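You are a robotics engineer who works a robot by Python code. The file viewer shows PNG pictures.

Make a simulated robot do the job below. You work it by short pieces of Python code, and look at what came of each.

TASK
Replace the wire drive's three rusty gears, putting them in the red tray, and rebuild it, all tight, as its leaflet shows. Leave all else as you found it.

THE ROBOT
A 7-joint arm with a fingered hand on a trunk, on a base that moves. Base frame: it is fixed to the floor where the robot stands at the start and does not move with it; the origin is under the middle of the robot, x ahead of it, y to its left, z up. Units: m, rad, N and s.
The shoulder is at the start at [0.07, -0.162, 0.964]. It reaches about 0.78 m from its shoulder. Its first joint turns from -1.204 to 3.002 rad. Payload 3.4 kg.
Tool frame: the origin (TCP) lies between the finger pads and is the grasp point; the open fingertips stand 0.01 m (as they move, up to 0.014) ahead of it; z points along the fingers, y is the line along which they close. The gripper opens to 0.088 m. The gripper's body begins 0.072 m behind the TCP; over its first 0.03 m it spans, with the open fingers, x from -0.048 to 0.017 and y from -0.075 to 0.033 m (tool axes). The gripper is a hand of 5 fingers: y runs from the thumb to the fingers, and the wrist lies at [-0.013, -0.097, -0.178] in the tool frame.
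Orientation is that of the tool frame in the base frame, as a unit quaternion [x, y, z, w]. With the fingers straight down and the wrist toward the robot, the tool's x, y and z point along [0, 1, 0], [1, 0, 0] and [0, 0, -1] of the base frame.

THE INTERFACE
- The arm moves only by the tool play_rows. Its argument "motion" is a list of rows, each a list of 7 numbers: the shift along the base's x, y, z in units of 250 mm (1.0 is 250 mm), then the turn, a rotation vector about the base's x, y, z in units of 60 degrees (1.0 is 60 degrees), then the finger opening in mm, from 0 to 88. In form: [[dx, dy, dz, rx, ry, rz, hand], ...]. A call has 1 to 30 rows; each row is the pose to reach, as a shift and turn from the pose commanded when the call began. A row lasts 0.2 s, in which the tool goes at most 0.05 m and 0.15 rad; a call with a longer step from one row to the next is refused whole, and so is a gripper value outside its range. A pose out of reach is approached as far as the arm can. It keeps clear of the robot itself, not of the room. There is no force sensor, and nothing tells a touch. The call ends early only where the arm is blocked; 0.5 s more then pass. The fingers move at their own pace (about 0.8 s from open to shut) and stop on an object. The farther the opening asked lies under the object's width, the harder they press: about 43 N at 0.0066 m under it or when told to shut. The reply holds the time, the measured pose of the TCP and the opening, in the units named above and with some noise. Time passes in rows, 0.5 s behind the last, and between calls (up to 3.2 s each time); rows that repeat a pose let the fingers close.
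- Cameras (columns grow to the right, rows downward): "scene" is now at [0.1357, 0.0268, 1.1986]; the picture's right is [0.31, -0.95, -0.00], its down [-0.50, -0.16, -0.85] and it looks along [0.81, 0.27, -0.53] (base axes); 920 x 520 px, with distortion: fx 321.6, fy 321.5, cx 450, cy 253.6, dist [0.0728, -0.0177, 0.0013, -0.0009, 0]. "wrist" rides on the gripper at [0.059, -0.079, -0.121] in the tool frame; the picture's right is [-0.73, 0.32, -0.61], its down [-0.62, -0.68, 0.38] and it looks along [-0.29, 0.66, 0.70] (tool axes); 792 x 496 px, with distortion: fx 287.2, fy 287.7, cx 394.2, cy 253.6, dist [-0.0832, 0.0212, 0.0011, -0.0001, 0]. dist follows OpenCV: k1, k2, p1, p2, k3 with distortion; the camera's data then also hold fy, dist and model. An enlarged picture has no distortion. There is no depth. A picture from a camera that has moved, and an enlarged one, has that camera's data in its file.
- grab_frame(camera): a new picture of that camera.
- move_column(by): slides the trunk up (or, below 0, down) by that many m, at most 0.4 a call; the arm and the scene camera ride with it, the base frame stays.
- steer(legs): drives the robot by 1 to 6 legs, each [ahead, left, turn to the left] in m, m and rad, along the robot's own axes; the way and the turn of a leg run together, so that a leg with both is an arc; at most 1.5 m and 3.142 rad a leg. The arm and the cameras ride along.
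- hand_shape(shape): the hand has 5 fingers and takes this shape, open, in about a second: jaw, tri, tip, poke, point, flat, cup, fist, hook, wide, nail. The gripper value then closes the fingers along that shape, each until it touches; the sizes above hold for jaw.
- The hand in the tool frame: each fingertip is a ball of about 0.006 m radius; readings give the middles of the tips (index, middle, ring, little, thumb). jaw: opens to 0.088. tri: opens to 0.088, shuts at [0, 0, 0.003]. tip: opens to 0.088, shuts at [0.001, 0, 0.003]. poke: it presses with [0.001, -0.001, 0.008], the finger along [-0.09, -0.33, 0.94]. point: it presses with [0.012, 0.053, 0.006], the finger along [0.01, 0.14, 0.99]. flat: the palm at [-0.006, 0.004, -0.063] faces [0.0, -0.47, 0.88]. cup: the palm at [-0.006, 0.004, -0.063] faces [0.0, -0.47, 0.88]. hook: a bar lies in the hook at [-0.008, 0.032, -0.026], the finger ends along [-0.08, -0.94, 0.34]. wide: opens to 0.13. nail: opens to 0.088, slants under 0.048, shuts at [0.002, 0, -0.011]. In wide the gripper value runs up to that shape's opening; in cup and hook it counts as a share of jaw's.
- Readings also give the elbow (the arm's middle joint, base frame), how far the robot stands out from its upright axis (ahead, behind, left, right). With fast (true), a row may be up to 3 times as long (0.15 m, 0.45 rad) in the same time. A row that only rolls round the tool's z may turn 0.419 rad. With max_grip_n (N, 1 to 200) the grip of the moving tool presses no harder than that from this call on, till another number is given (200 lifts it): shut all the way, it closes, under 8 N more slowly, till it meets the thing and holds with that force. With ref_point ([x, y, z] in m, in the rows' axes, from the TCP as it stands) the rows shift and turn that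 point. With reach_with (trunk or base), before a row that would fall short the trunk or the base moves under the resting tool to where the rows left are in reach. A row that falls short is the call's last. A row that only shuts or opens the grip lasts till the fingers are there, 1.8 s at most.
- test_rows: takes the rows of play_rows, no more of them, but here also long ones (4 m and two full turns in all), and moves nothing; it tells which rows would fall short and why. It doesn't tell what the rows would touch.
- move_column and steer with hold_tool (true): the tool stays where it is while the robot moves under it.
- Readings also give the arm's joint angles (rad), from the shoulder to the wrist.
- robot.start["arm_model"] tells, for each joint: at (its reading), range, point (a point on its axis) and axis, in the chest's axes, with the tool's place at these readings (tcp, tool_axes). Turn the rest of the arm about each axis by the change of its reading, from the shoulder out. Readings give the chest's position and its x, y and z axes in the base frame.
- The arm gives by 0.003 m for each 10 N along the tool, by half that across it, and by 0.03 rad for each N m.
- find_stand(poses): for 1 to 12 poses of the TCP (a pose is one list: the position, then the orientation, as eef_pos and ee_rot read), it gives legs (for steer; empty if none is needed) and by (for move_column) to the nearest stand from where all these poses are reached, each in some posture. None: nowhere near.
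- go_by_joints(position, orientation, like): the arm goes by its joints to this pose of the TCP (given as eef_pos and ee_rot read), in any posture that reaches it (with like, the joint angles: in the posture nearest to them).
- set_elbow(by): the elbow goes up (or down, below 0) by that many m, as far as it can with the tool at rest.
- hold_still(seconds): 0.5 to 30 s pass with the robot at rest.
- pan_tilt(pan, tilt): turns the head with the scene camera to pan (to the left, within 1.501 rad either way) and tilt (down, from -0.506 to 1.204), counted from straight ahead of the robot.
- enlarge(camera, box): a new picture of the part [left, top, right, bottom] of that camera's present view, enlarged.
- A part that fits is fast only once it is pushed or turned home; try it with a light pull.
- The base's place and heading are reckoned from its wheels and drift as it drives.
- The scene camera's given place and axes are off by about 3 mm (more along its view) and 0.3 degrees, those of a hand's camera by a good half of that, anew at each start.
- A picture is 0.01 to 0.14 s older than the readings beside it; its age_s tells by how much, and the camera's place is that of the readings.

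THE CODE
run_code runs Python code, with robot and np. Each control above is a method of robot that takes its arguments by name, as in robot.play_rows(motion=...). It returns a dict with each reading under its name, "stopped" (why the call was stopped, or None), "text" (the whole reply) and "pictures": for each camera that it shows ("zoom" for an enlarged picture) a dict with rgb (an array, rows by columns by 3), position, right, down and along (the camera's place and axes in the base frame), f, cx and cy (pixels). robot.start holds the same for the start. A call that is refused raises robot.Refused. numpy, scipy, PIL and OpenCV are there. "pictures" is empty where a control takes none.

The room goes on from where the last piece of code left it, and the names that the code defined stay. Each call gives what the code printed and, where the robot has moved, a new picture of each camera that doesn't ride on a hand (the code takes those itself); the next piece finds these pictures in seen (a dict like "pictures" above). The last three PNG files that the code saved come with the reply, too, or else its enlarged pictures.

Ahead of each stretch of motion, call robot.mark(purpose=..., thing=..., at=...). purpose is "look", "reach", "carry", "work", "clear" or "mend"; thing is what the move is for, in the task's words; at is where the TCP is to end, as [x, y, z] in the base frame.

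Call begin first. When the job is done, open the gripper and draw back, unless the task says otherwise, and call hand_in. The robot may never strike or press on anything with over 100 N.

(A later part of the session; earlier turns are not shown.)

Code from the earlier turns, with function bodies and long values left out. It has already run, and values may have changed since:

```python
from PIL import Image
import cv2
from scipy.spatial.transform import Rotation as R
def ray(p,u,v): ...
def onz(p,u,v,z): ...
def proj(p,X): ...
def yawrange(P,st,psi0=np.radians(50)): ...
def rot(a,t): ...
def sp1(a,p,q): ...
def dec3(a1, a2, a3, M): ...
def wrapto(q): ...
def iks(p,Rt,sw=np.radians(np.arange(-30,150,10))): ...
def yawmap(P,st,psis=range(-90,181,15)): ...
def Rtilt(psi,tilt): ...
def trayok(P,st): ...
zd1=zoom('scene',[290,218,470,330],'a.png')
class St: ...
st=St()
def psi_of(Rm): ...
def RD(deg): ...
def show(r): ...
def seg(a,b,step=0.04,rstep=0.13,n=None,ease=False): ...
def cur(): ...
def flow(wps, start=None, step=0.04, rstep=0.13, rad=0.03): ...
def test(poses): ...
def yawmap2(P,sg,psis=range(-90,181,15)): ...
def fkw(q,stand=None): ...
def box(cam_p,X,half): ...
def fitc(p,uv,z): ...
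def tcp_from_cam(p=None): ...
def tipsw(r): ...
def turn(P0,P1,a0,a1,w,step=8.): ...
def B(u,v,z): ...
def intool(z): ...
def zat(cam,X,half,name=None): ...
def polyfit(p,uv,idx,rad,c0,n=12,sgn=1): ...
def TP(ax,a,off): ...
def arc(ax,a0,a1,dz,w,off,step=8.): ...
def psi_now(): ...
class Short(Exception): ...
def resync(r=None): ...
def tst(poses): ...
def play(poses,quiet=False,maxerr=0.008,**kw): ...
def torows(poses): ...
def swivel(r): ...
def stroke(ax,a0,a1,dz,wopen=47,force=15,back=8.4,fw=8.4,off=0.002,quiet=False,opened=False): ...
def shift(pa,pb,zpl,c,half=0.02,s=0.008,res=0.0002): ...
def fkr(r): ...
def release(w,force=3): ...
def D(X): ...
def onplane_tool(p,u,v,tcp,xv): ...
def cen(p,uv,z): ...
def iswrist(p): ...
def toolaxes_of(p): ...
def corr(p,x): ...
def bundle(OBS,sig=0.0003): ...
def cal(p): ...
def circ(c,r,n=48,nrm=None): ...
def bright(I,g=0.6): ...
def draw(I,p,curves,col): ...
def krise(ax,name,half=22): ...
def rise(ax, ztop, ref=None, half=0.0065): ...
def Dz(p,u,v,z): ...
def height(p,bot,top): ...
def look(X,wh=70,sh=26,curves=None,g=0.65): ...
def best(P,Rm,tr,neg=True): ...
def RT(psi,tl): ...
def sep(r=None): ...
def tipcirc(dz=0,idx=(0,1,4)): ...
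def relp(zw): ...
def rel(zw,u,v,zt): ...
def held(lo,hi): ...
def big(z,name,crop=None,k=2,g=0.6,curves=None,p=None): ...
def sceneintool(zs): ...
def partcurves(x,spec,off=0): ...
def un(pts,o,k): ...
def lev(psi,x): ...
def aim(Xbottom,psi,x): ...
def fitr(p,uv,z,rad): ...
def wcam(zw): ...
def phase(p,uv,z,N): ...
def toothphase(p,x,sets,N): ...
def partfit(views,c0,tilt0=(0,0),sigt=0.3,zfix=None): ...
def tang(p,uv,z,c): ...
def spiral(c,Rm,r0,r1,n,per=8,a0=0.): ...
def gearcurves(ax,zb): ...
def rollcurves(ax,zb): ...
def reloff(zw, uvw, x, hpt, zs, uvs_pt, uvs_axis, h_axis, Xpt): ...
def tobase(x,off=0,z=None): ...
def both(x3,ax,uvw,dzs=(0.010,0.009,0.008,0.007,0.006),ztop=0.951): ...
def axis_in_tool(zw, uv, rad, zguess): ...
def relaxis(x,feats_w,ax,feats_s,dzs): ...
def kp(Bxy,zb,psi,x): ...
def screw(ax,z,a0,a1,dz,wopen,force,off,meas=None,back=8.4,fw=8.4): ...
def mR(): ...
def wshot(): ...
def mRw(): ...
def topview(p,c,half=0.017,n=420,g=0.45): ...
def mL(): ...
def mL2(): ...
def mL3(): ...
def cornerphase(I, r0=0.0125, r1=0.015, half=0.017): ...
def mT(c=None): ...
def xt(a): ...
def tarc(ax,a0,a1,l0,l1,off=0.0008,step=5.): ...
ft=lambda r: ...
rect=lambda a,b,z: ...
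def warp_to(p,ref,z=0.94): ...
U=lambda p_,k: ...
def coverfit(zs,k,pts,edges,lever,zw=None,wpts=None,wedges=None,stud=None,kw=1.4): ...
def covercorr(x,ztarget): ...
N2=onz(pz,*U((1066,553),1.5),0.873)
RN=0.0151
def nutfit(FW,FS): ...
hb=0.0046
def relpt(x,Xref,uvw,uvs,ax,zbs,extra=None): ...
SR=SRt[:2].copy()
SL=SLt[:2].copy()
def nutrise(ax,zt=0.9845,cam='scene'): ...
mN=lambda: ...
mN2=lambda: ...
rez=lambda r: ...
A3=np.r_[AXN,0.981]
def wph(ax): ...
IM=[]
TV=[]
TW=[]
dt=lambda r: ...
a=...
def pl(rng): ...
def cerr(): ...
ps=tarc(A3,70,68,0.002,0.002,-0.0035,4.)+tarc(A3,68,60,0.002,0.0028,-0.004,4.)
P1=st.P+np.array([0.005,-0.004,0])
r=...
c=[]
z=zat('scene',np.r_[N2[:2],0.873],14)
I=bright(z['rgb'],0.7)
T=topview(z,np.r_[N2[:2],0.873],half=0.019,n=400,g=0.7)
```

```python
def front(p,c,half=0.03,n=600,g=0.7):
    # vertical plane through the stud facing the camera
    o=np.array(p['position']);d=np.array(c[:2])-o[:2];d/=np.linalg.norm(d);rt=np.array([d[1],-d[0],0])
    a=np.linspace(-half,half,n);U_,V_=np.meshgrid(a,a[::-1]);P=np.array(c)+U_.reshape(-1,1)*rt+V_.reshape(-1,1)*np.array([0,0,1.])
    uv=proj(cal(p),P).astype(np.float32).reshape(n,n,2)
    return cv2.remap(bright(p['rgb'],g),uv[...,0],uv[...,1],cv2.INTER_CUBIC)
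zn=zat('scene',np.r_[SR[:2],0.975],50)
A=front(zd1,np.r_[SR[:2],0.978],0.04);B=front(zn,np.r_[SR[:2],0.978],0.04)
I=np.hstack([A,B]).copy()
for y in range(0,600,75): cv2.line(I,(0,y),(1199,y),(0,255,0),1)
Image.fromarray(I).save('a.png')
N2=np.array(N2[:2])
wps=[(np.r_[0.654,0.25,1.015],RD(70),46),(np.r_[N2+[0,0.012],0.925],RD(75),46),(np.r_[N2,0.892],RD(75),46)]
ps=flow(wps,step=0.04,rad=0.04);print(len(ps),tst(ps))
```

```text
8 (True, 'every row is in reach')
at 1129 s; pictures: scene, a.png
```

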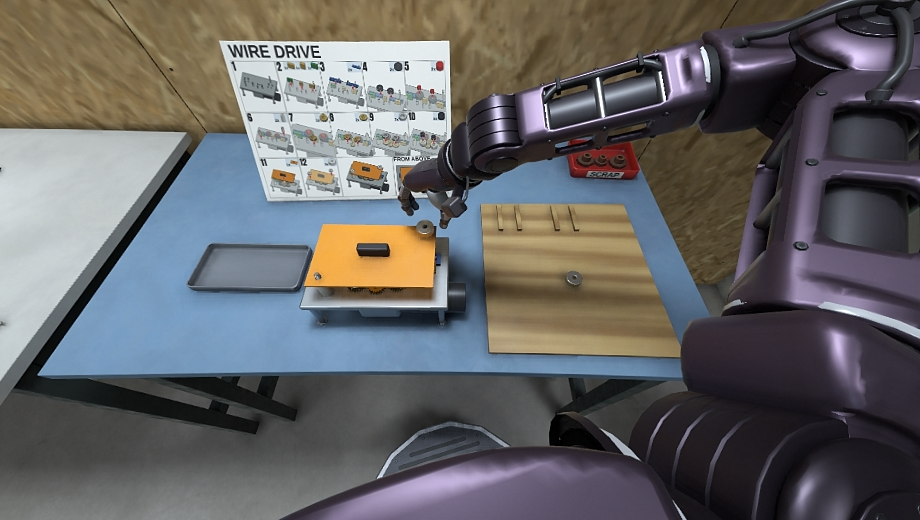

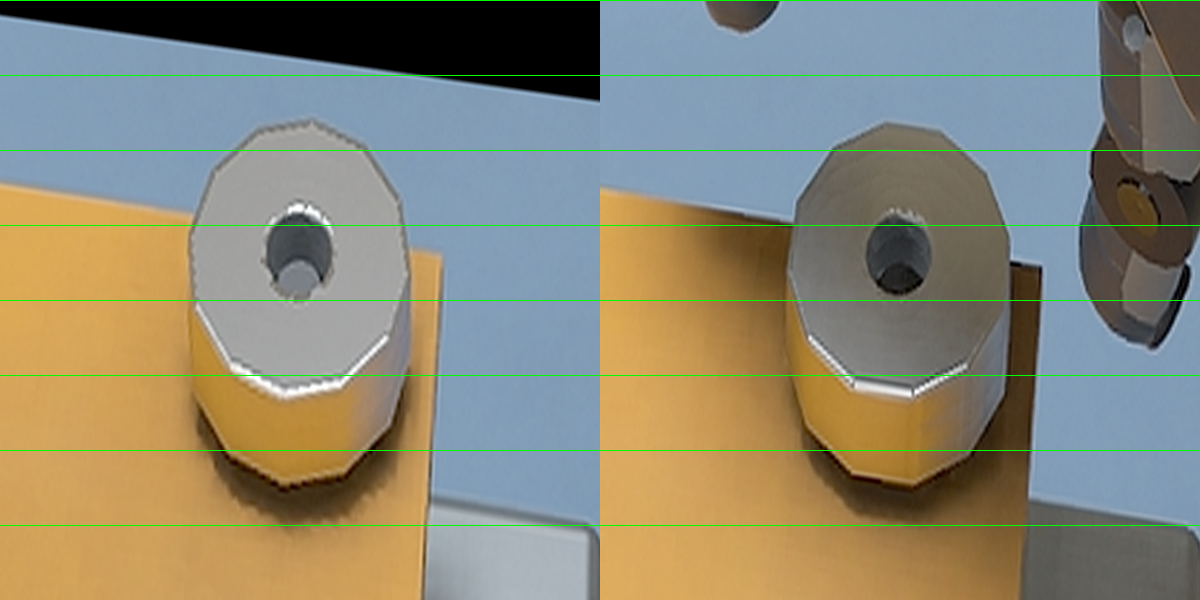

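```python
robot.mark(purpose="reach",thing="left thumb nut",at=[N2[0],N2[1],0.869])
r=play(ps)
zw=zat('wrist',np.r_[N2,0.873],45);pw=cal(zw)
I=bright(zw['rgb'],0.6);draw(I,pw,[circ(np.r_[N2,0.873],0.0151),circ(np.r_[N2,0.873],0.0044)],(0,255,0));Image.fromarray(I).save('a.png')
T=topview(zw,np.r_[N2,0.873],half=0.019,n=380,g=0.6).copy();cv2.circle(T,(190,190),151,(0,255,0),1);cv2.circle(T,(190,190),44,(0,255,0),1);Image.fromarray(T).resize((760,760)).save('b.png')
print(cerr(),cornerphase(topview(zw,np.r_[N2,0.873],half=0.019,n=380,g=0.6),0.0135,0.0165,0.019))
```

```text
t 1131.5 pos [0.6555 0.0661 0.8898] err mm [-1.3  2.5 -2.2] rot err deg [-0.11  0.01 -0.06] psi 74.9 w 0.0472 stopped None
   q [1.752, 1.6, -2.269, 1.97, 1.88, -0.581, -0.859] chest [0.2051, 0.221, 1.2087]
(array([0.4, 2.8, 1.8]), -0.06) (-0.2, 0.44)
at 1131 s; pictures: scene, a.png, b.png
```

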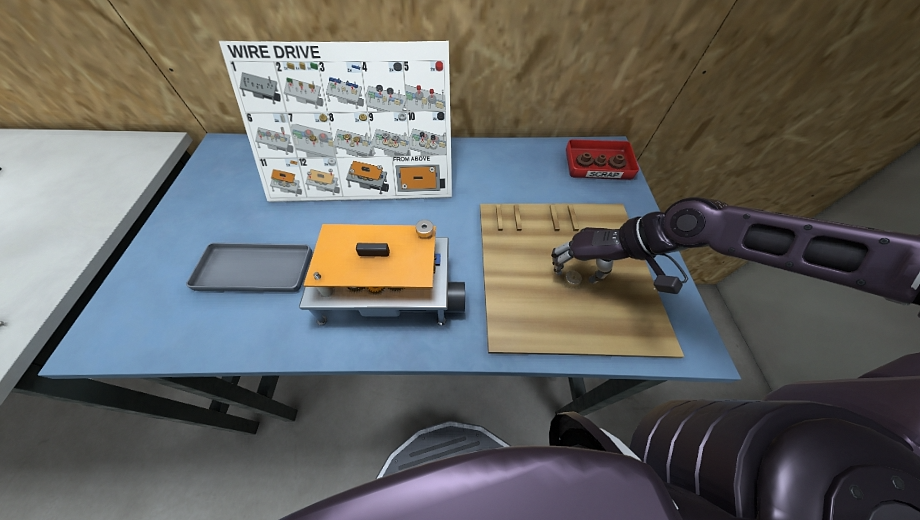

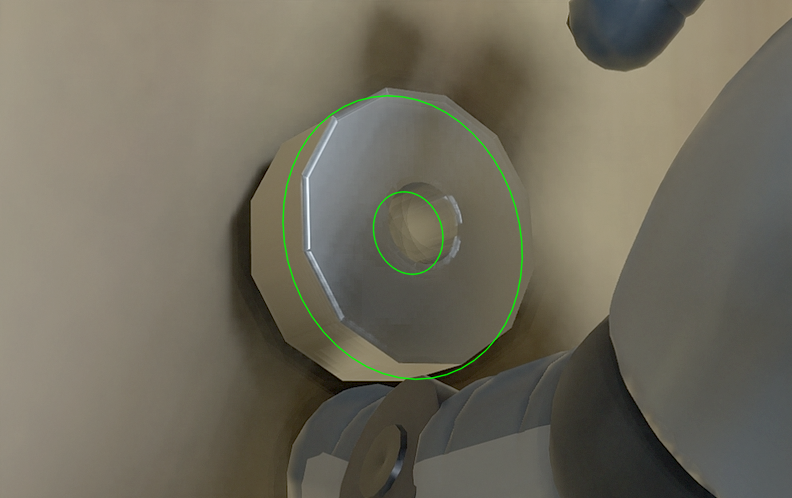

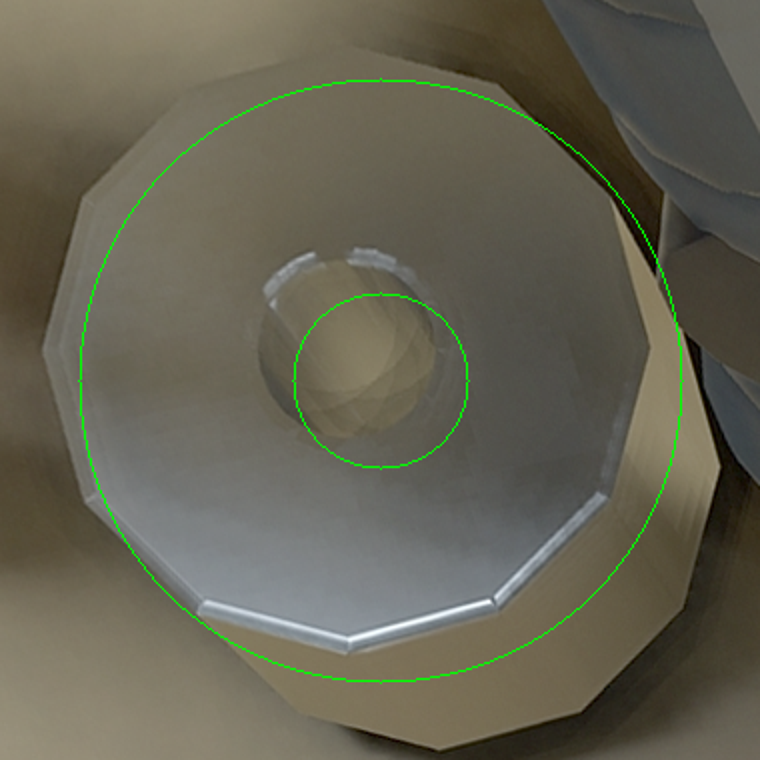

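```python
zs=zat('scene',np.r_[N2,0.873],14)
T=topview(zs,np.r_[N2,0.873],half=0.019,n=380,g=0.6).copy();cv2.circle(T,(190,190),151,(0,255,0),1);cv2.circle(T,(190,190),44,(0,255,0),1);Image.fromarray(T).resize((760,760)).save('b.png')
Xw=np.r_[N2+[0.00155,0.00165],0.873];ow=np.array(cal(zw)['position']);os_=np.array(cal(zs)['position'])
for h in (0.871,0.872,0.873,0.874,0.875,0.876):
    print(h,np.round((ow+(Xw-ow)*(h-ow[2])/(0.873-ow[2]))[:2],4),np.round((os_+(np.r_[N2,0.873]-os_)*(h-os_[2])/(0.873-os_[2]))[:2],4))
print(zw['tcp'][0],st.P)
```

```text
0.871 [0.6595 0.0661] [0.6581 0.0629]
0.872 [0.659  0.0657] [0.6575 0.0632]
0.873 [0.6584 0.0652] [0.6568 0.0636]
0.874 [0.6578 0.0648] [0.6562 0.0639]
0.875 [0.6572 0.0643] [0.6556 0.0643]
0.876 [0.6566 0.0639] [0.6549 0.0646]
[0.6572 0.0664 0.8902] [0.6568 0.0636 0.892 ]
at 1131 s; pictures: b.png
```

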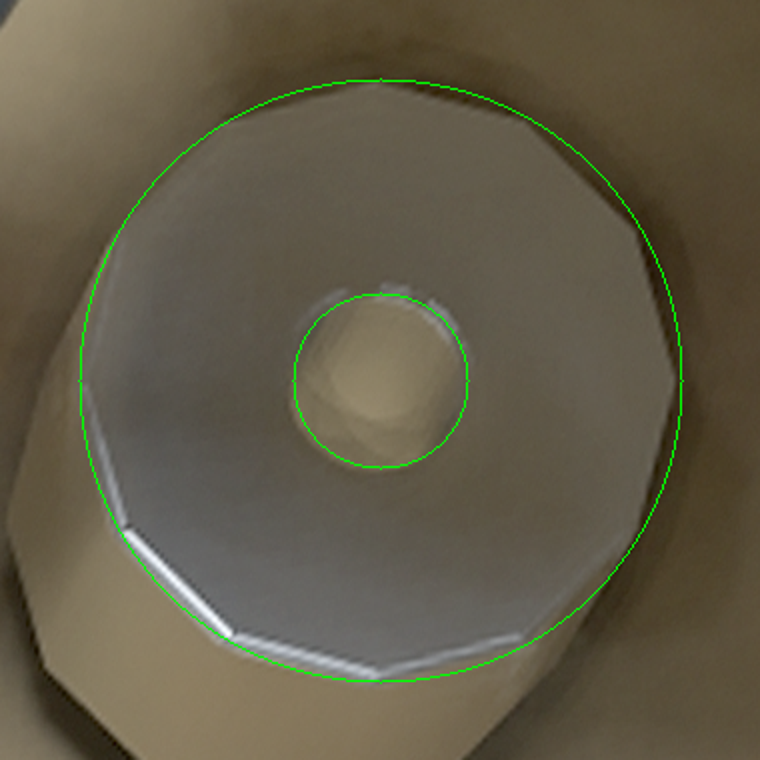

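```python
G=np.r_[0.6570,0.0630,0.8712]
r=play(seg(cur(),(G,RD(75),44),step=0.011))
zw=zat('wrist',np.r_[N2,0.873],55)
C=np.r_[0.6572,0.0645,0.8745]
T=topview(zw,C,half=0.019,n=380,g=0.6).copy();cv2.circle(T,(190,190),151,(0,255,0),1);cv2.circle(T,(190,190),44,(0,255,0),1)
zs=zat('scene',np.r_[N2,0.873],14)
T2=topview(zs,C,half=0.019,n=380,g=0.6).copy();cv2.circle(T2,(190,190),151,(0,255,0),1);cv2.circle(T2,(190,190),44,(0,255,0),1)
Image.fromarray(np.hstack([T,T2])).resize((1520,760)).save('b.png');Image.fromarray(bright(zw['rgb'],0.6)).save('a.png')
print(cerr(),zw['tcp'][0])
```

```text
t 1132.3 pos [0.6562 0.0664 0.8696] err mm [-0.8  3.4 -1.6] rot err deg [-0.1   0.13 -0.06] psi 74.9 w 0.0424 stopped None
   q [1.703, 1.559, -2.306, 1.93, 1.937, -0.501, -0.93] chest [0.2052, 0.221, 1.2087]
(array([1.5, 2.5, 1. ]), 0.06) [0.6562 0.0658 0.8702]
at 1132 s; pictures: scene, b.png, a.png
```

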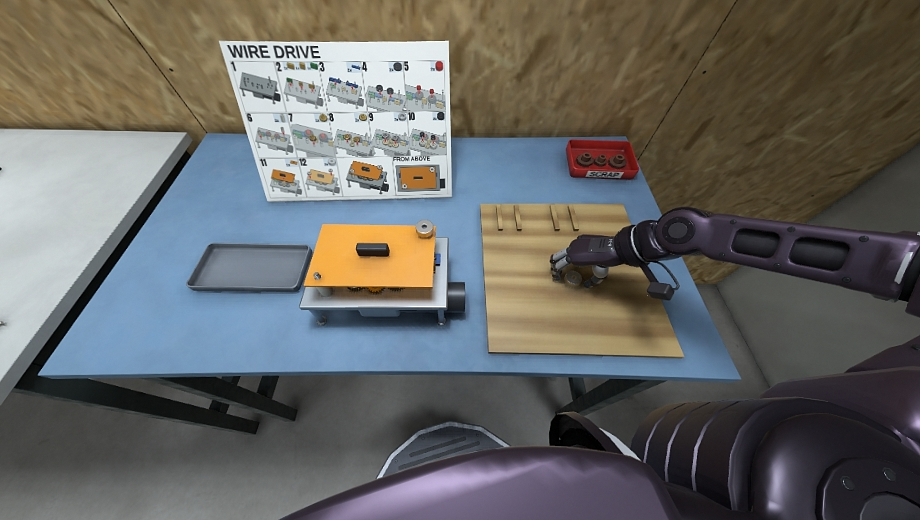

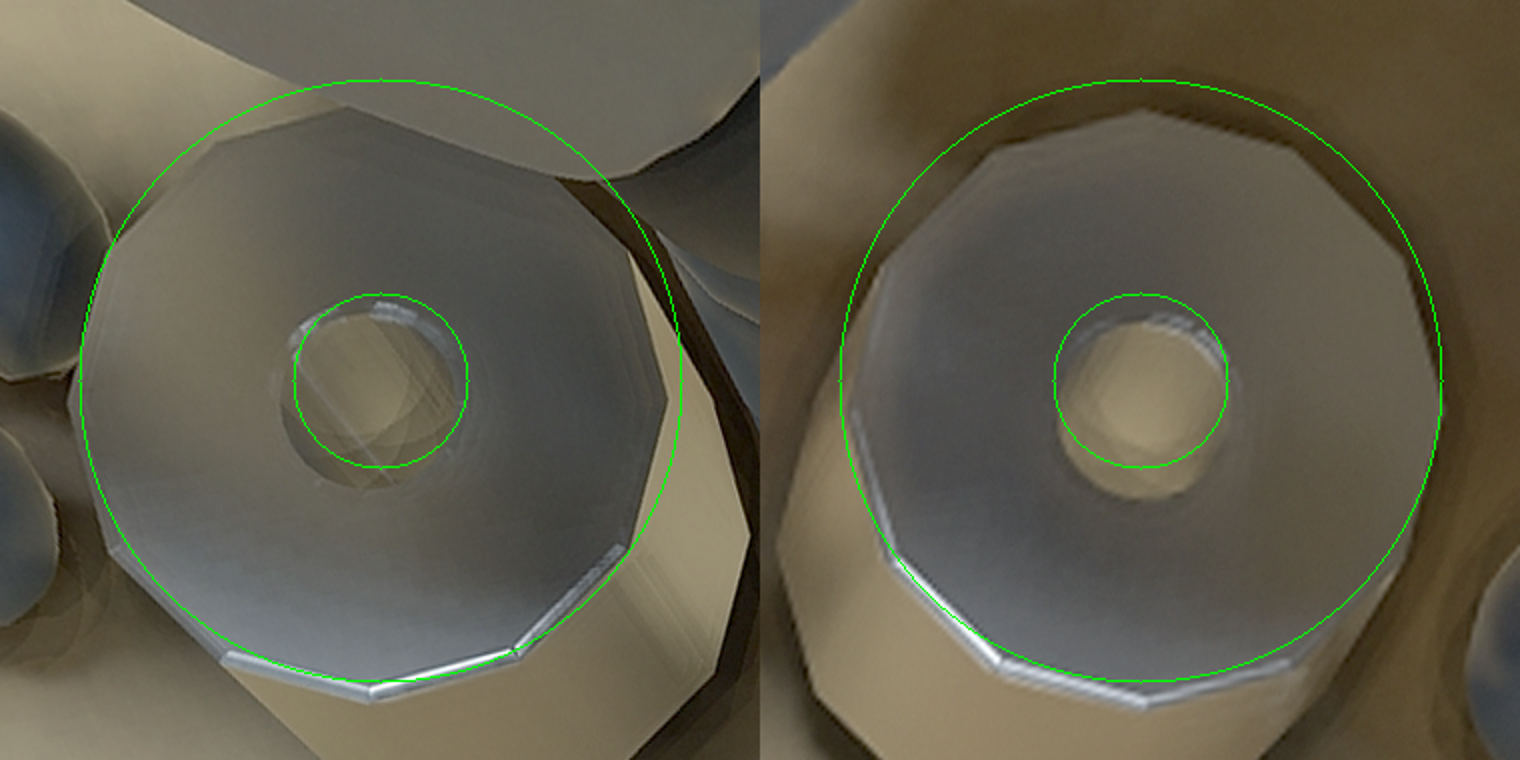

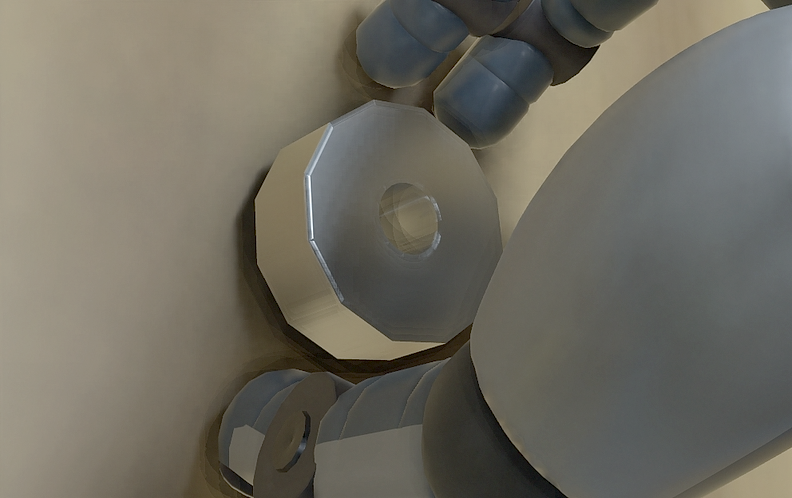

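```python
G2=G+[0,-0.0005,0]
r=play([(G2,RD(75),0)],max_grip_n=12);print(ft(r))
if held(31,39):
    AXL=np.array([0.540,0.4905])
    robot.mark(purpose="carry",thing="left thumb nut",at=[AXL[0],AXL[1],0.984])
    ps=seg(cur(),(G2+[0,0,0.012],RD(75),0),step=0.006)
    wps=[(np.r_[0.655,0.070,0.93],RD(77),0),(np.r_[0.615,0.24,1.025],RD(112),0),(np.r_[0.545,0.475,1.025],RD(165),0),(np.r_[AXL,1.008],RD(170),0),(np.r_[AXL,0.999],RD(170),0)]
    ps+=flow(wps,start=ps[-1],step=0.036,rad=0.04)
    print(len(ps),tst(ps))
    r=play(ps);print(ft(r),swivel(r))
    zw=zat('wrist',st.P+[0,0,-0.008],75);zs=zat('scene',np.r_[SL[:2],0.987],22)
    Image.fromarray(bright(zw['rgb'],0.6)).save('a.png');Image.fromarray(bright(zs['rgb'],0.7)).save('b.png')
```

```text
t 1134.1 pos [0.6567 0.0655 0.871 ] err mm [-0.3  3.  -0.2] rot err deg [-0.11  0.01 -0.06] psi 74.9 w 0.0196 stopped None
   q [1.705, 1.562, -2.302, 1.929, 1.941, -0.506, -0.935] chest [0.2051, 0.221, 1.2087]
[[7.3, 16.0], [-8.2, 15.1], [-0.4, -17.7]]
span 33.2
17 (True, 'every row is in reach')
t 1138.1 pos [0.5376 0.494  0.9981] err mm [-2.4  3.5 -0.9] rot err deg [ 0.    0.   -0.14] psi 169.9 w 0.0189 stopped None
   q [1.616, 0.065, -1.749, 1.281, 2.316, -1.323, -1.496] chest [0.2065, 0.2234, 1.2065]
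[[8.6, 16.2], [-8.2, 15.1], [0.4, -17.9]] 99.85007479870995
at 1138 s; pictures: scene, a.png, b.png
```

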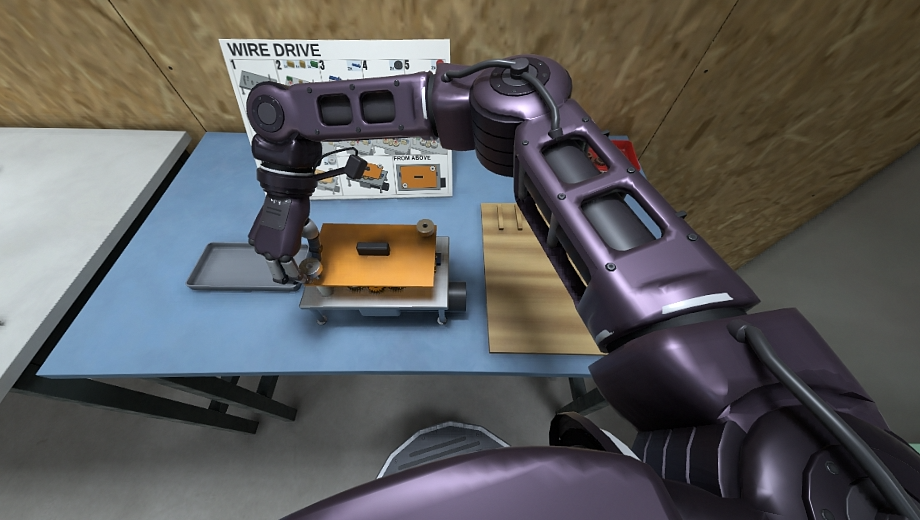

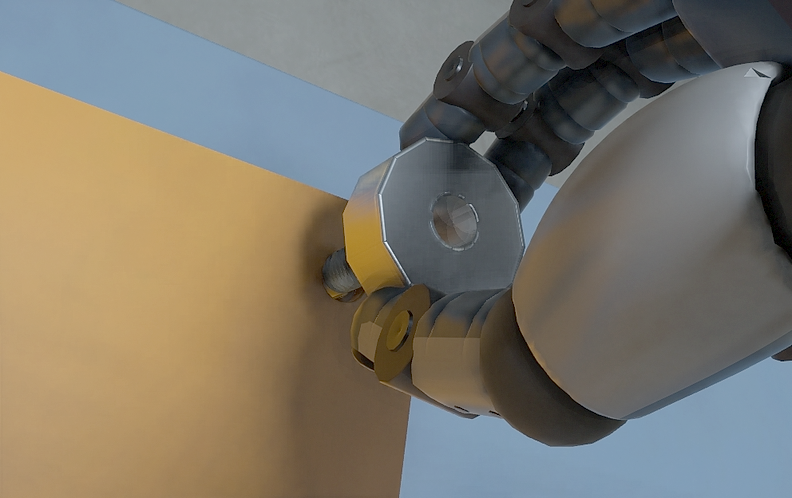

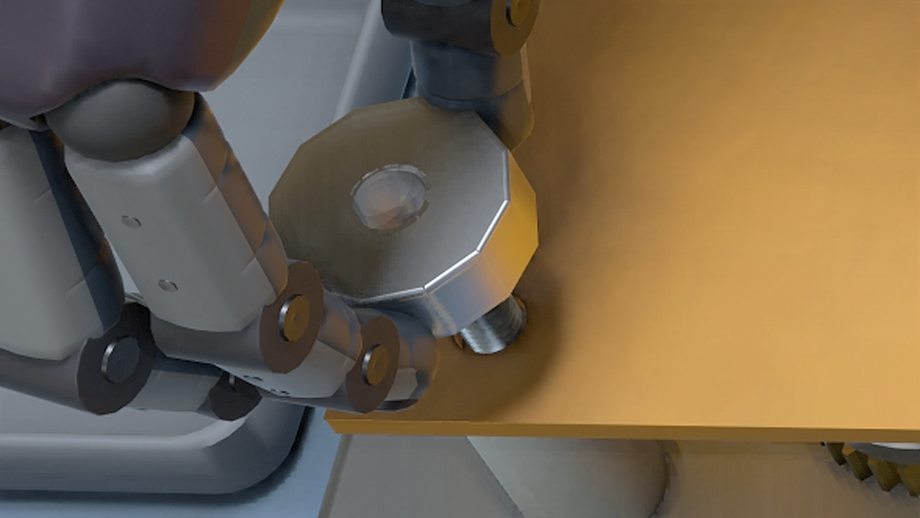

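```python
big(zw,'a.png',crop=(290,110,590,350),k=4,g=0.6);big(zs,'b.png',crop=(240,70,600,450),k=3,g=0.7)
```

```text
at 1138 s; pictures: a.png, b.png
```

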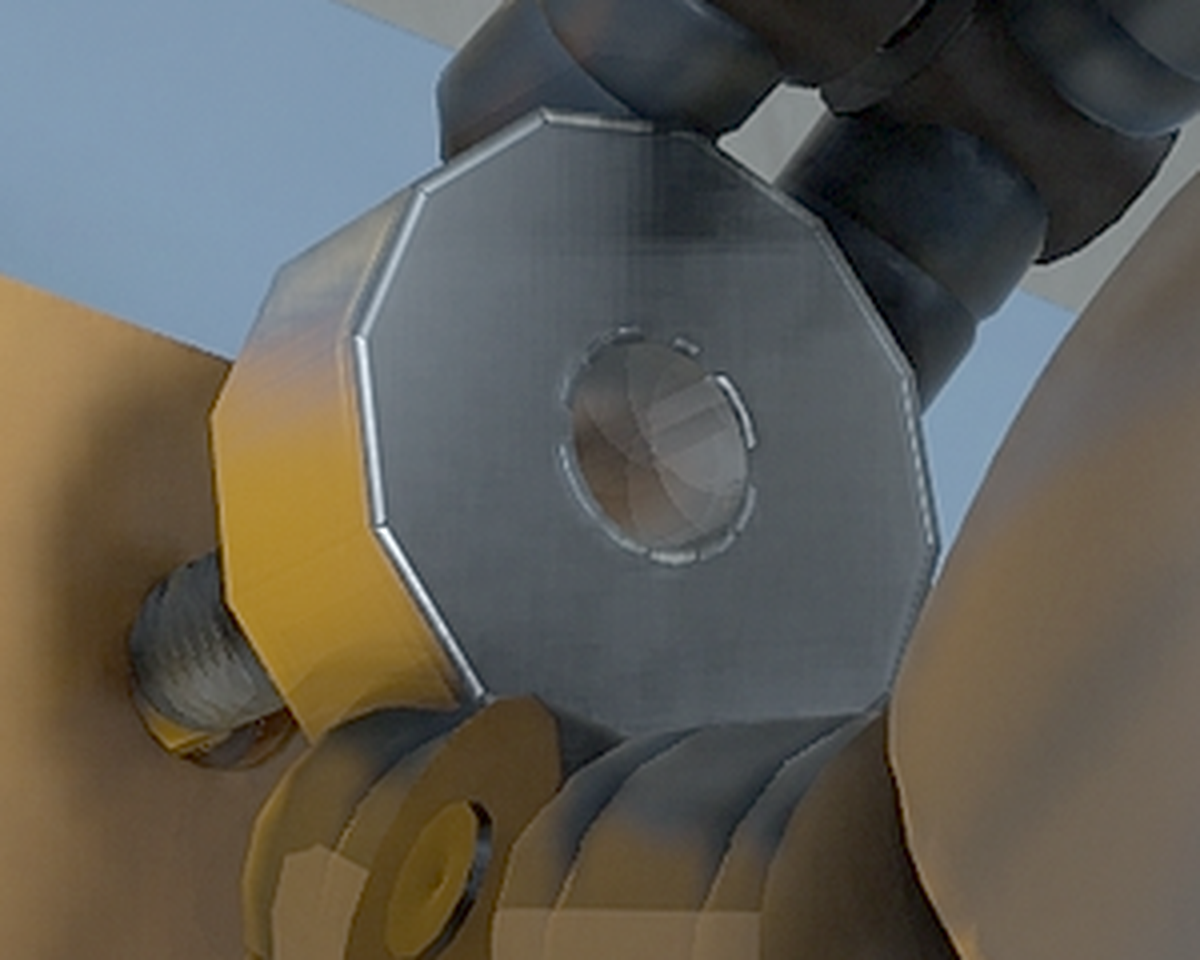

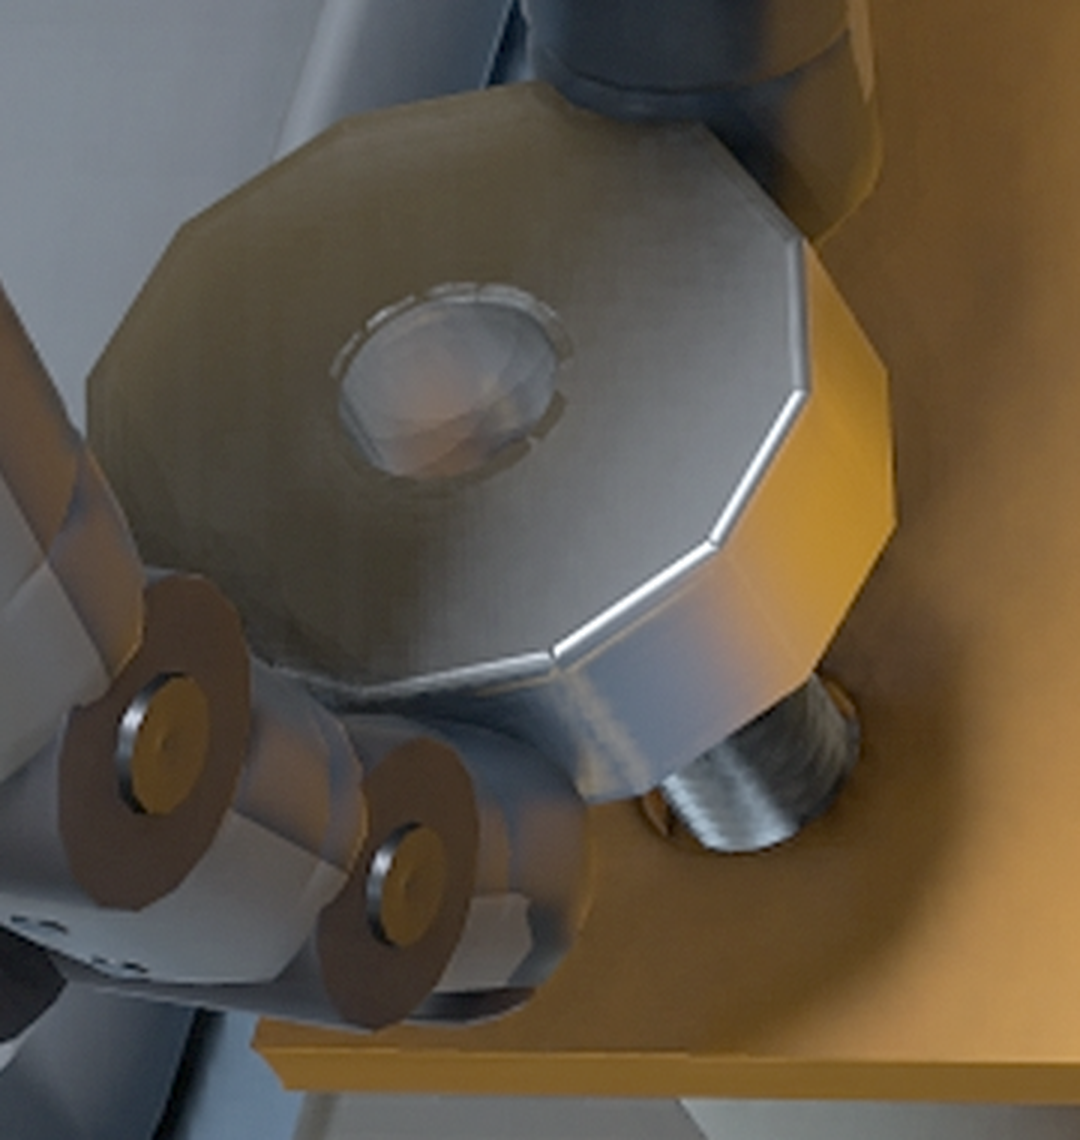

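```python
Ow=(290,110);Os=(240,70)
FW=[(RN,0.0158,un([(541,110),(697,130),(822,222),(912,372),(941,548),(414,186),(352,338),(372,527),(478,700)],Ow,4)),(RN,hb,un([(279,270),(211,415),(226,597)],Ow,4)),(0,0.016,un([(658,447)],Ow,4))]
FS=[(RN,0.0158,un([(86,385),(185,226),(347,119),(535,82),(703,122),(803,238),(808,393),(718,548),(555,668)],Os,3)),(RN,hb,un([(887,372),(897,525),(812,678),(655,790)],Os,3)),(0,0.016,un([(450,387)],Os,3))]
xK=nutfit(FW,FS)
c,up=tobase(xK);print('bottom',c,'up deg',np.degrees(up[:2]),'tcp',zs['tcp'][0],cerr())
Pt,Rt=zs['tcp']
def lateral(p,cb,uvs):
    # offset of the stud's axis from the nut's bottom centre, across this view (tool-frame camera p)
    o=Rt@(np.array(p['position'])-cb);v=-o[:2]/np.linalg.norm(o[:2]);n=np.array([-v[1],v[0]]);out=[]
    for u_ in uvs:
        _,d=ray(p,*u_);d=Rt@d;t=-(o[:2]@v)/(d[:2]@v);X=o+t*d;out.append((X[:2]@n,X[2]))
    return n,np.array(out)
pw=relp(zw);psn=sceneintool(zs)
nw,ow_=lateral(pw,xK[:3],un([(215,552),(182,567),(283,706),(240,729)],Ow,4));print(nw,np.round(ow_*1e3,2))
ns,os2=lateral(psn,xK[:3]+xK[5:8],un([(660,783),(688,828),(815,675),(857,737)],Os,3));print(ns,np.round(os2*1e3,2))
d=np.linalg.solve(np.array([nw,ns]),[ow_[:,0].mean(),os2[:,0].mean()]);print('stud - nut bottom',d*1e3,'stud',c[:2]+d)
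I=bright(zw['rgb'],0.6);draw(I,pw,partcurves(xK,[(RN,0.0158),(RN,hb),(0.0044,0.016),(0.004,0)]),(0,255,0))
Image.fromarray(I[110:350,290:590]).resize((900,720),Image.LANCZOS).save('a.png')
I=bright(zs['rgb'],0.7);draw(I,psn,partcurves(xK,[(RN,0.0158),(RN,hb),(0.0044,0.016),(0.004,0)],xK[5:8]),(0,255,0))
Image.fromarray(I[70:450,240:600]).resize((720,760),Image.LANCZOS).save('b.png')
```

```text
bottom mm [ 0.  -0.  13.2] tilt deg [ 1.1 -1.5] offs [] scale 1.0 rms 0.42
bottom mm [ 0.2 -0.1 13.2] tilt deg [ 1.  -0.8] offs [ 0.9 -0.6  1.8] scale 1.0 rms 0.65
bottom [0.5391 0.4932 0.9863] up deg [-1.0843 -0.7558] tcp [0.5391 0.4934 0.9995] (array([-2.7,  1.4, -0.5]), -0.34)
[-0.7298 -0.6837] [[  4.21 -17.55]
 [  4.23 -20.68]
 [ -3.75 -16.98]
 [ -4.01 -21.13]]
[-0.738   0.6748] [[  2.   -15.54]
 [  2.1  -19.41]
 [ -5.78 -14.59]
 [ -5.83 -20.08]]
stud - nut bottom [ 1.1712 -1.5   ] stud [0.5403 0.4917]
at 1138 s; pictures: a.png, b.png
```

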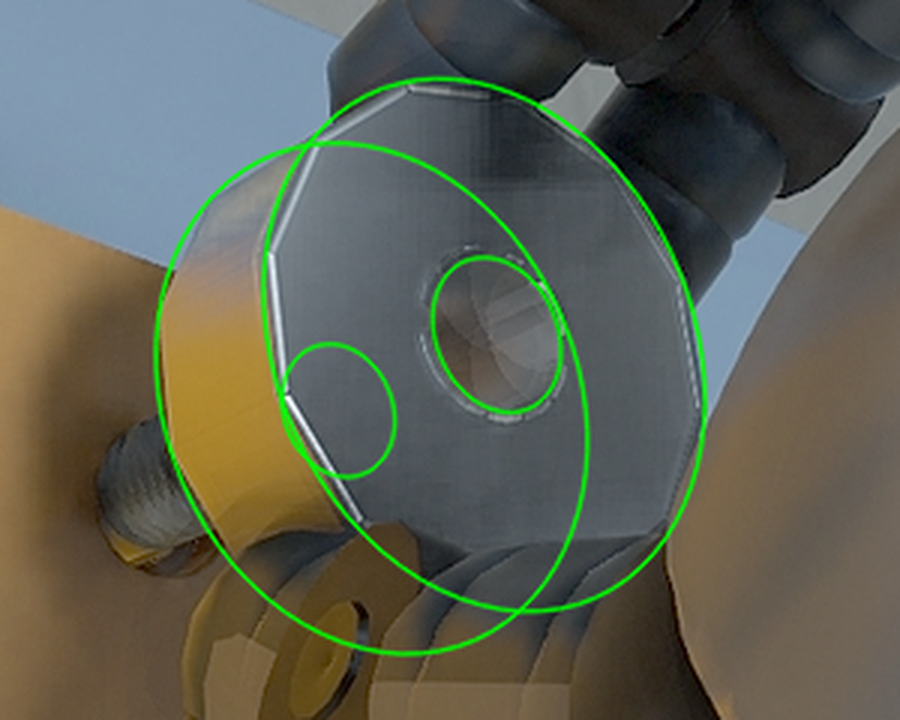

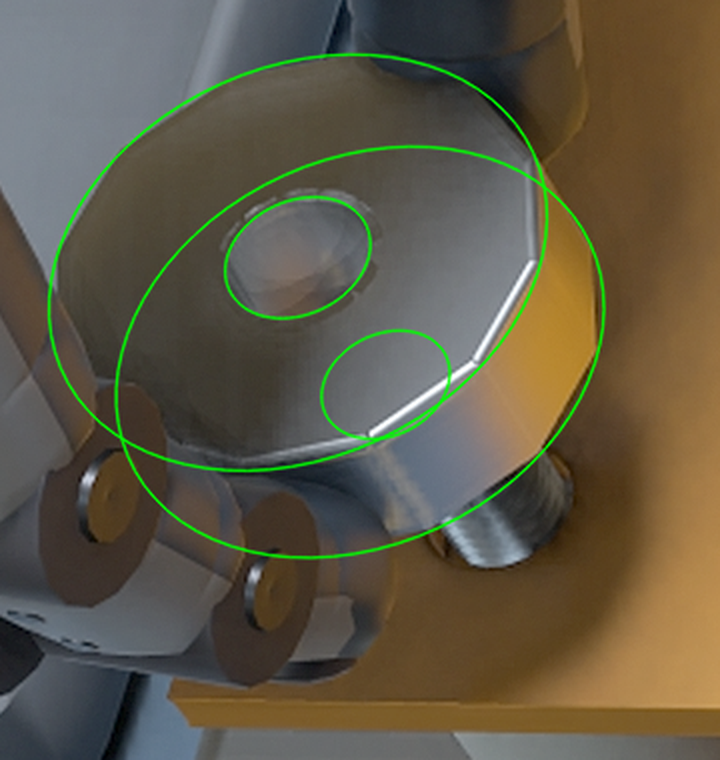

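```python
B0=st.P+st.R@xK[:3];print(B0)
Bc=B0[:2]+d
r=play([kp(Bc,0.9835,170,xK),kp(Bc,0.9812,170,xK)])
zw0,zs0=zw,zs
zw=zat('wrist',st.P+[0,0,-0.008],75);zs=zat('scene',np.r_[SL[:2],0.987],22)
c2,up=tobase(xK);print('bottom',c2,np.degrees(up[:2]),'stud - bottom',(c[:2]+d-c2[:2])*1e3)
big(zw,'a.png',crop=(290,110,590,350),k=4,g=0.6);big(zs,'b.png',crop=(240,70,600,450),k=3,g=0.7)
```

```text
[0.5401 0.4903 0.9858]
t 1139.7 pos [0.5401 0.4901 0.9964] err mm [-1.3  0.9  2. ] rot err deg [ 0.17 -0.2  -0.14] psi 169.9 w 0.0184 stopped None
   q [1.6, 0.072, -1.747, 1.271, 2.32, -1.335, -1.506] chest [0.2064, 0.2237, 1.2065]
bottom [0.5399 0.4899 0.9815] [-0.1379 -0.3633] stud - bottom [0.341  1.8752]
at 1140 s; pictures: scene, a.png, b.png
```

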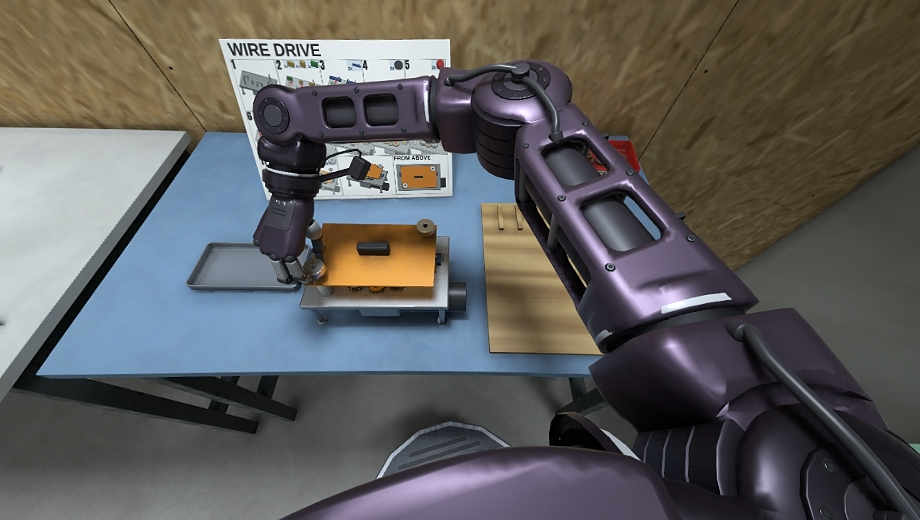

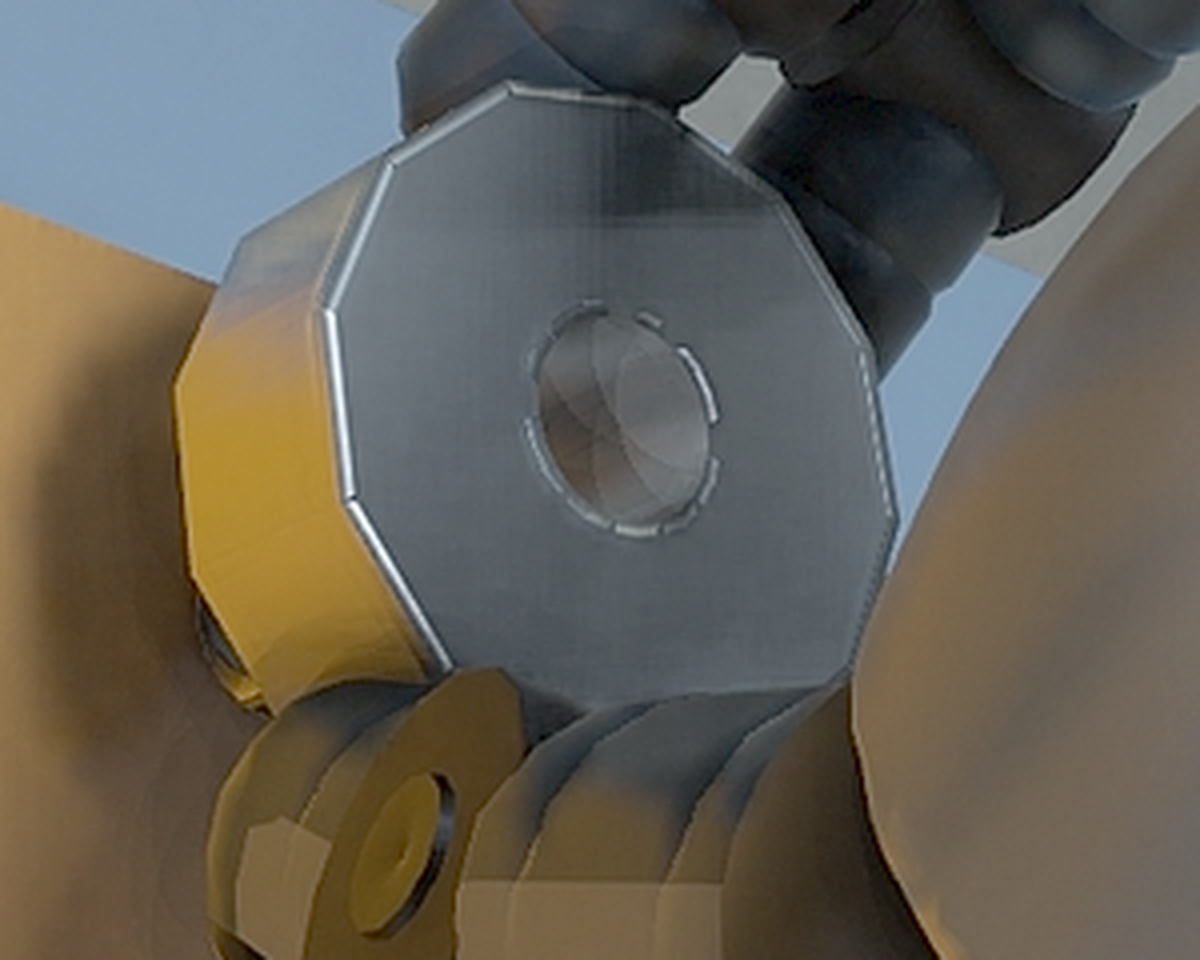

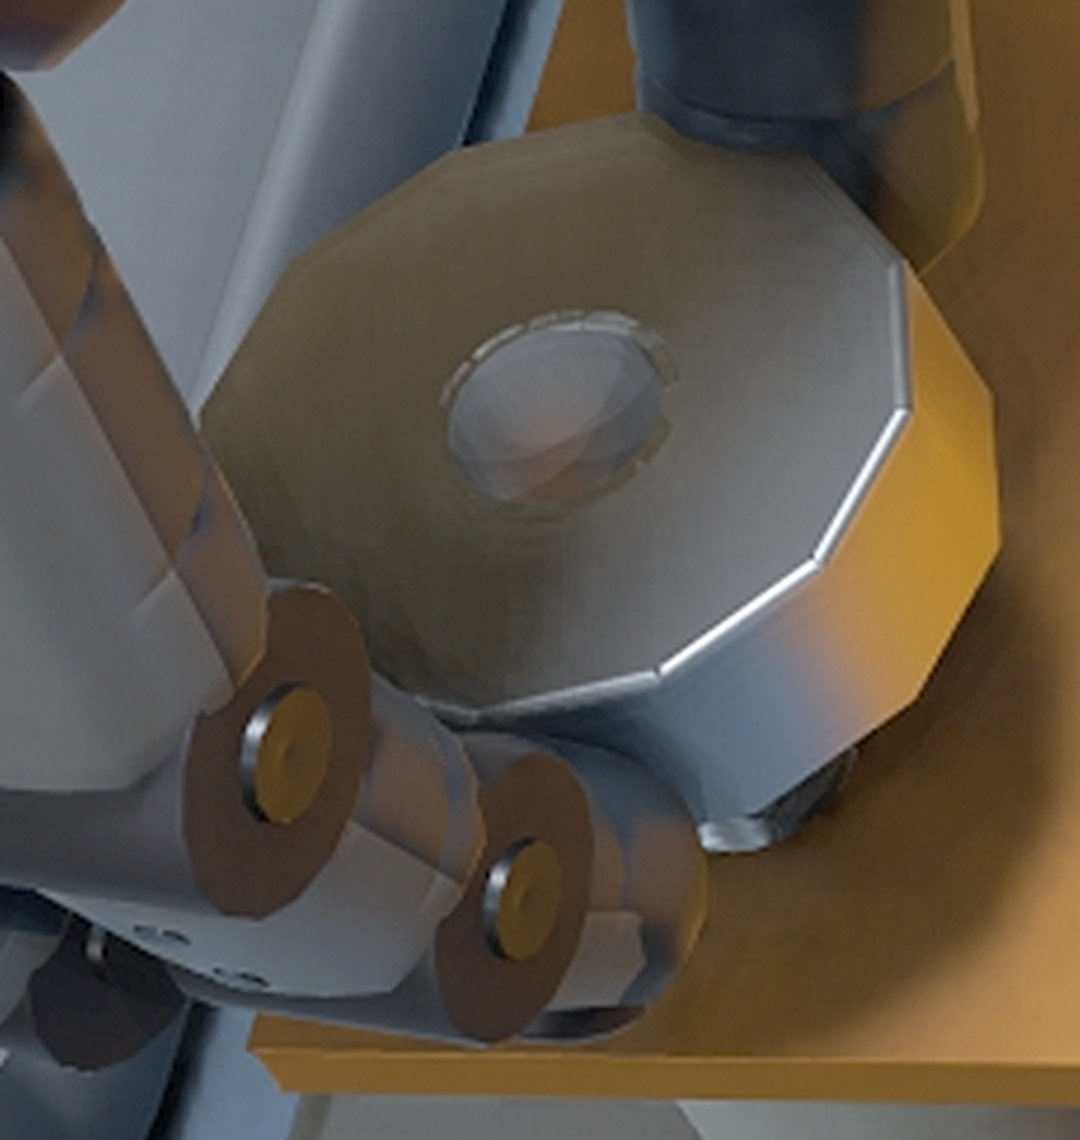

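```python
a0=onz(cal(zs0),*un([(450,387)],Os,3)[0],c[2]+0.016)-onz(cal(zs0),*un([(252,1045)],Os,3)[0],0.968)
for dz in (-0.0005,0,0.0005):
    a1=onz(cal(zs),*un([(557,413)],Os,3)[0],c2[2]+0.016+dz)-onz(cal(zs),*un([(249,1046)],Os,3)[0],0.968)
    print('moved',np.round((a1-a0)*1e3,2),'left',np.round((d-(a1-a0)[:2])*1e3,2))
# wrist: the cover's edges, old and new
def wpts(z,uv,zb):
    p=relp(z);Rt=z['tcp'][1];out=[]
    for u in uv:
        o,dd=ray(p,*u);o=Rt@(o-xK[:3]);dd=Rt@dd;out.append((o+dd*((0.968-zb)-o[2])/dd[2])[:2])
    return np.array(out)
def edges(z):
    I=z['rgb'].astype(float);m=(I[...,0]-I[...,2]>12)
    e1=[(u,np.argmax(m[:260,u])-0.5) for u in range(20,300,20)]
    e2=[(300+np.where(m[v,300:470])[0].max()+0.5,v) for v in range(430,490,8)]
    return e1,e2
for zz,zb in ((zw0,c[2]),(zw,c2[2])):
    e1,e2=edges(zz);A=wpts(zz,e1,zb);B=wpts(zz,e2,zb)
    u1=np.array([np.cos(np.radians(7.8)),np.sin(np.radians(7.8))]);u2=np.array([-u1[1],u1[0]])
    print(np.round(A@u1*1e3,2),np.round(B@u2*1e3,2))
print('d along u1,u2',d@u1*1e3,d@u2*1e3)
```

```text
moved [ 2.34 -1.84 -5.37] left [-1.16  0.34]
moved [ 2.07 -2.13 -4.87] left [-0.89  0.63]
moved [ 1.8  -2.42 -4.37] left [-0.62  0.92]
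[-14.22 -14.25 -14.28 -14.14 -14.17 -14.03 -14.06 -14.09 -13.94 -13.97
 -13.82 -13.85 -13.88 -13.72] [16.85 16.82 16.8  16.78 16.97 16.95 16.92 16.9 ]
[-14.85 -14.92 -14.81 -14.88 -14.77 -14.84 -14.73 -14.8  -14.68 -14.57
 -14.64 -14.52 -14.59 -14.46] [19.74 19.68 19.62 19.56 19.71 19.65 19.59 19.53]
d along u1,u2 0.9567394900408621 -1.6450871535571336
at 1140 s; pictures: none, as the robot has not moved
```

```python
Bc=Bc+[0,0.0013]
r=play([kp(Bc,0.9802,170,xK),kp(Bc,0.978,170,xK),kp(Bc,0.976,170,xK),kp(Bc,0.9745,170,xK)])
zw=zat('wrist',st.P+[0,0,-0.008],75);zs=zat('scene',np.r_[SL[:2],0.987],22)
c3,up=tobase(xK);print('bottom',c3,np.degrees(up[:2]),'stud - bottom',(c[:2]+d-c3[:2])*1e3,ft(r))
I=bright(zw['rgb'],0.6);draw(I,relp(zw),partcurves(xK,[(RN,0.0158),(RN,hb),(0.0044,0.016)]),(0,255,0))
Image.fromarray(I[90:350,270:590]).resize((960,780),Image.LANCZOS).save('a.png')
big(zs,'b.png',crop=(240,70,600,450),k=2,g=0.7)
```

```text
t 1140.9 pos [0.5397 0.4916 0.9884] err mm [-1.7  1.1  0.7] rot err deg [ 0.17 -0.2  -0.14] psi 169.9 w 0.0185 stopped None
   q [1.587, 0.063, -1.747, 1.253, 2.311, -1.337, -1.517] chest [0.2048, 0.2243, 1.2052]
bottom [0.5403 0.4925 0.9771] [-0.2421 -0.3285] stud - bottom [ 0.0181 -0.8132] [[8.6, 16.2], [-8.2, 15.1], [0.4, -17.9]]
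at 1141 s; pictures: scene, a.png, b.png
```

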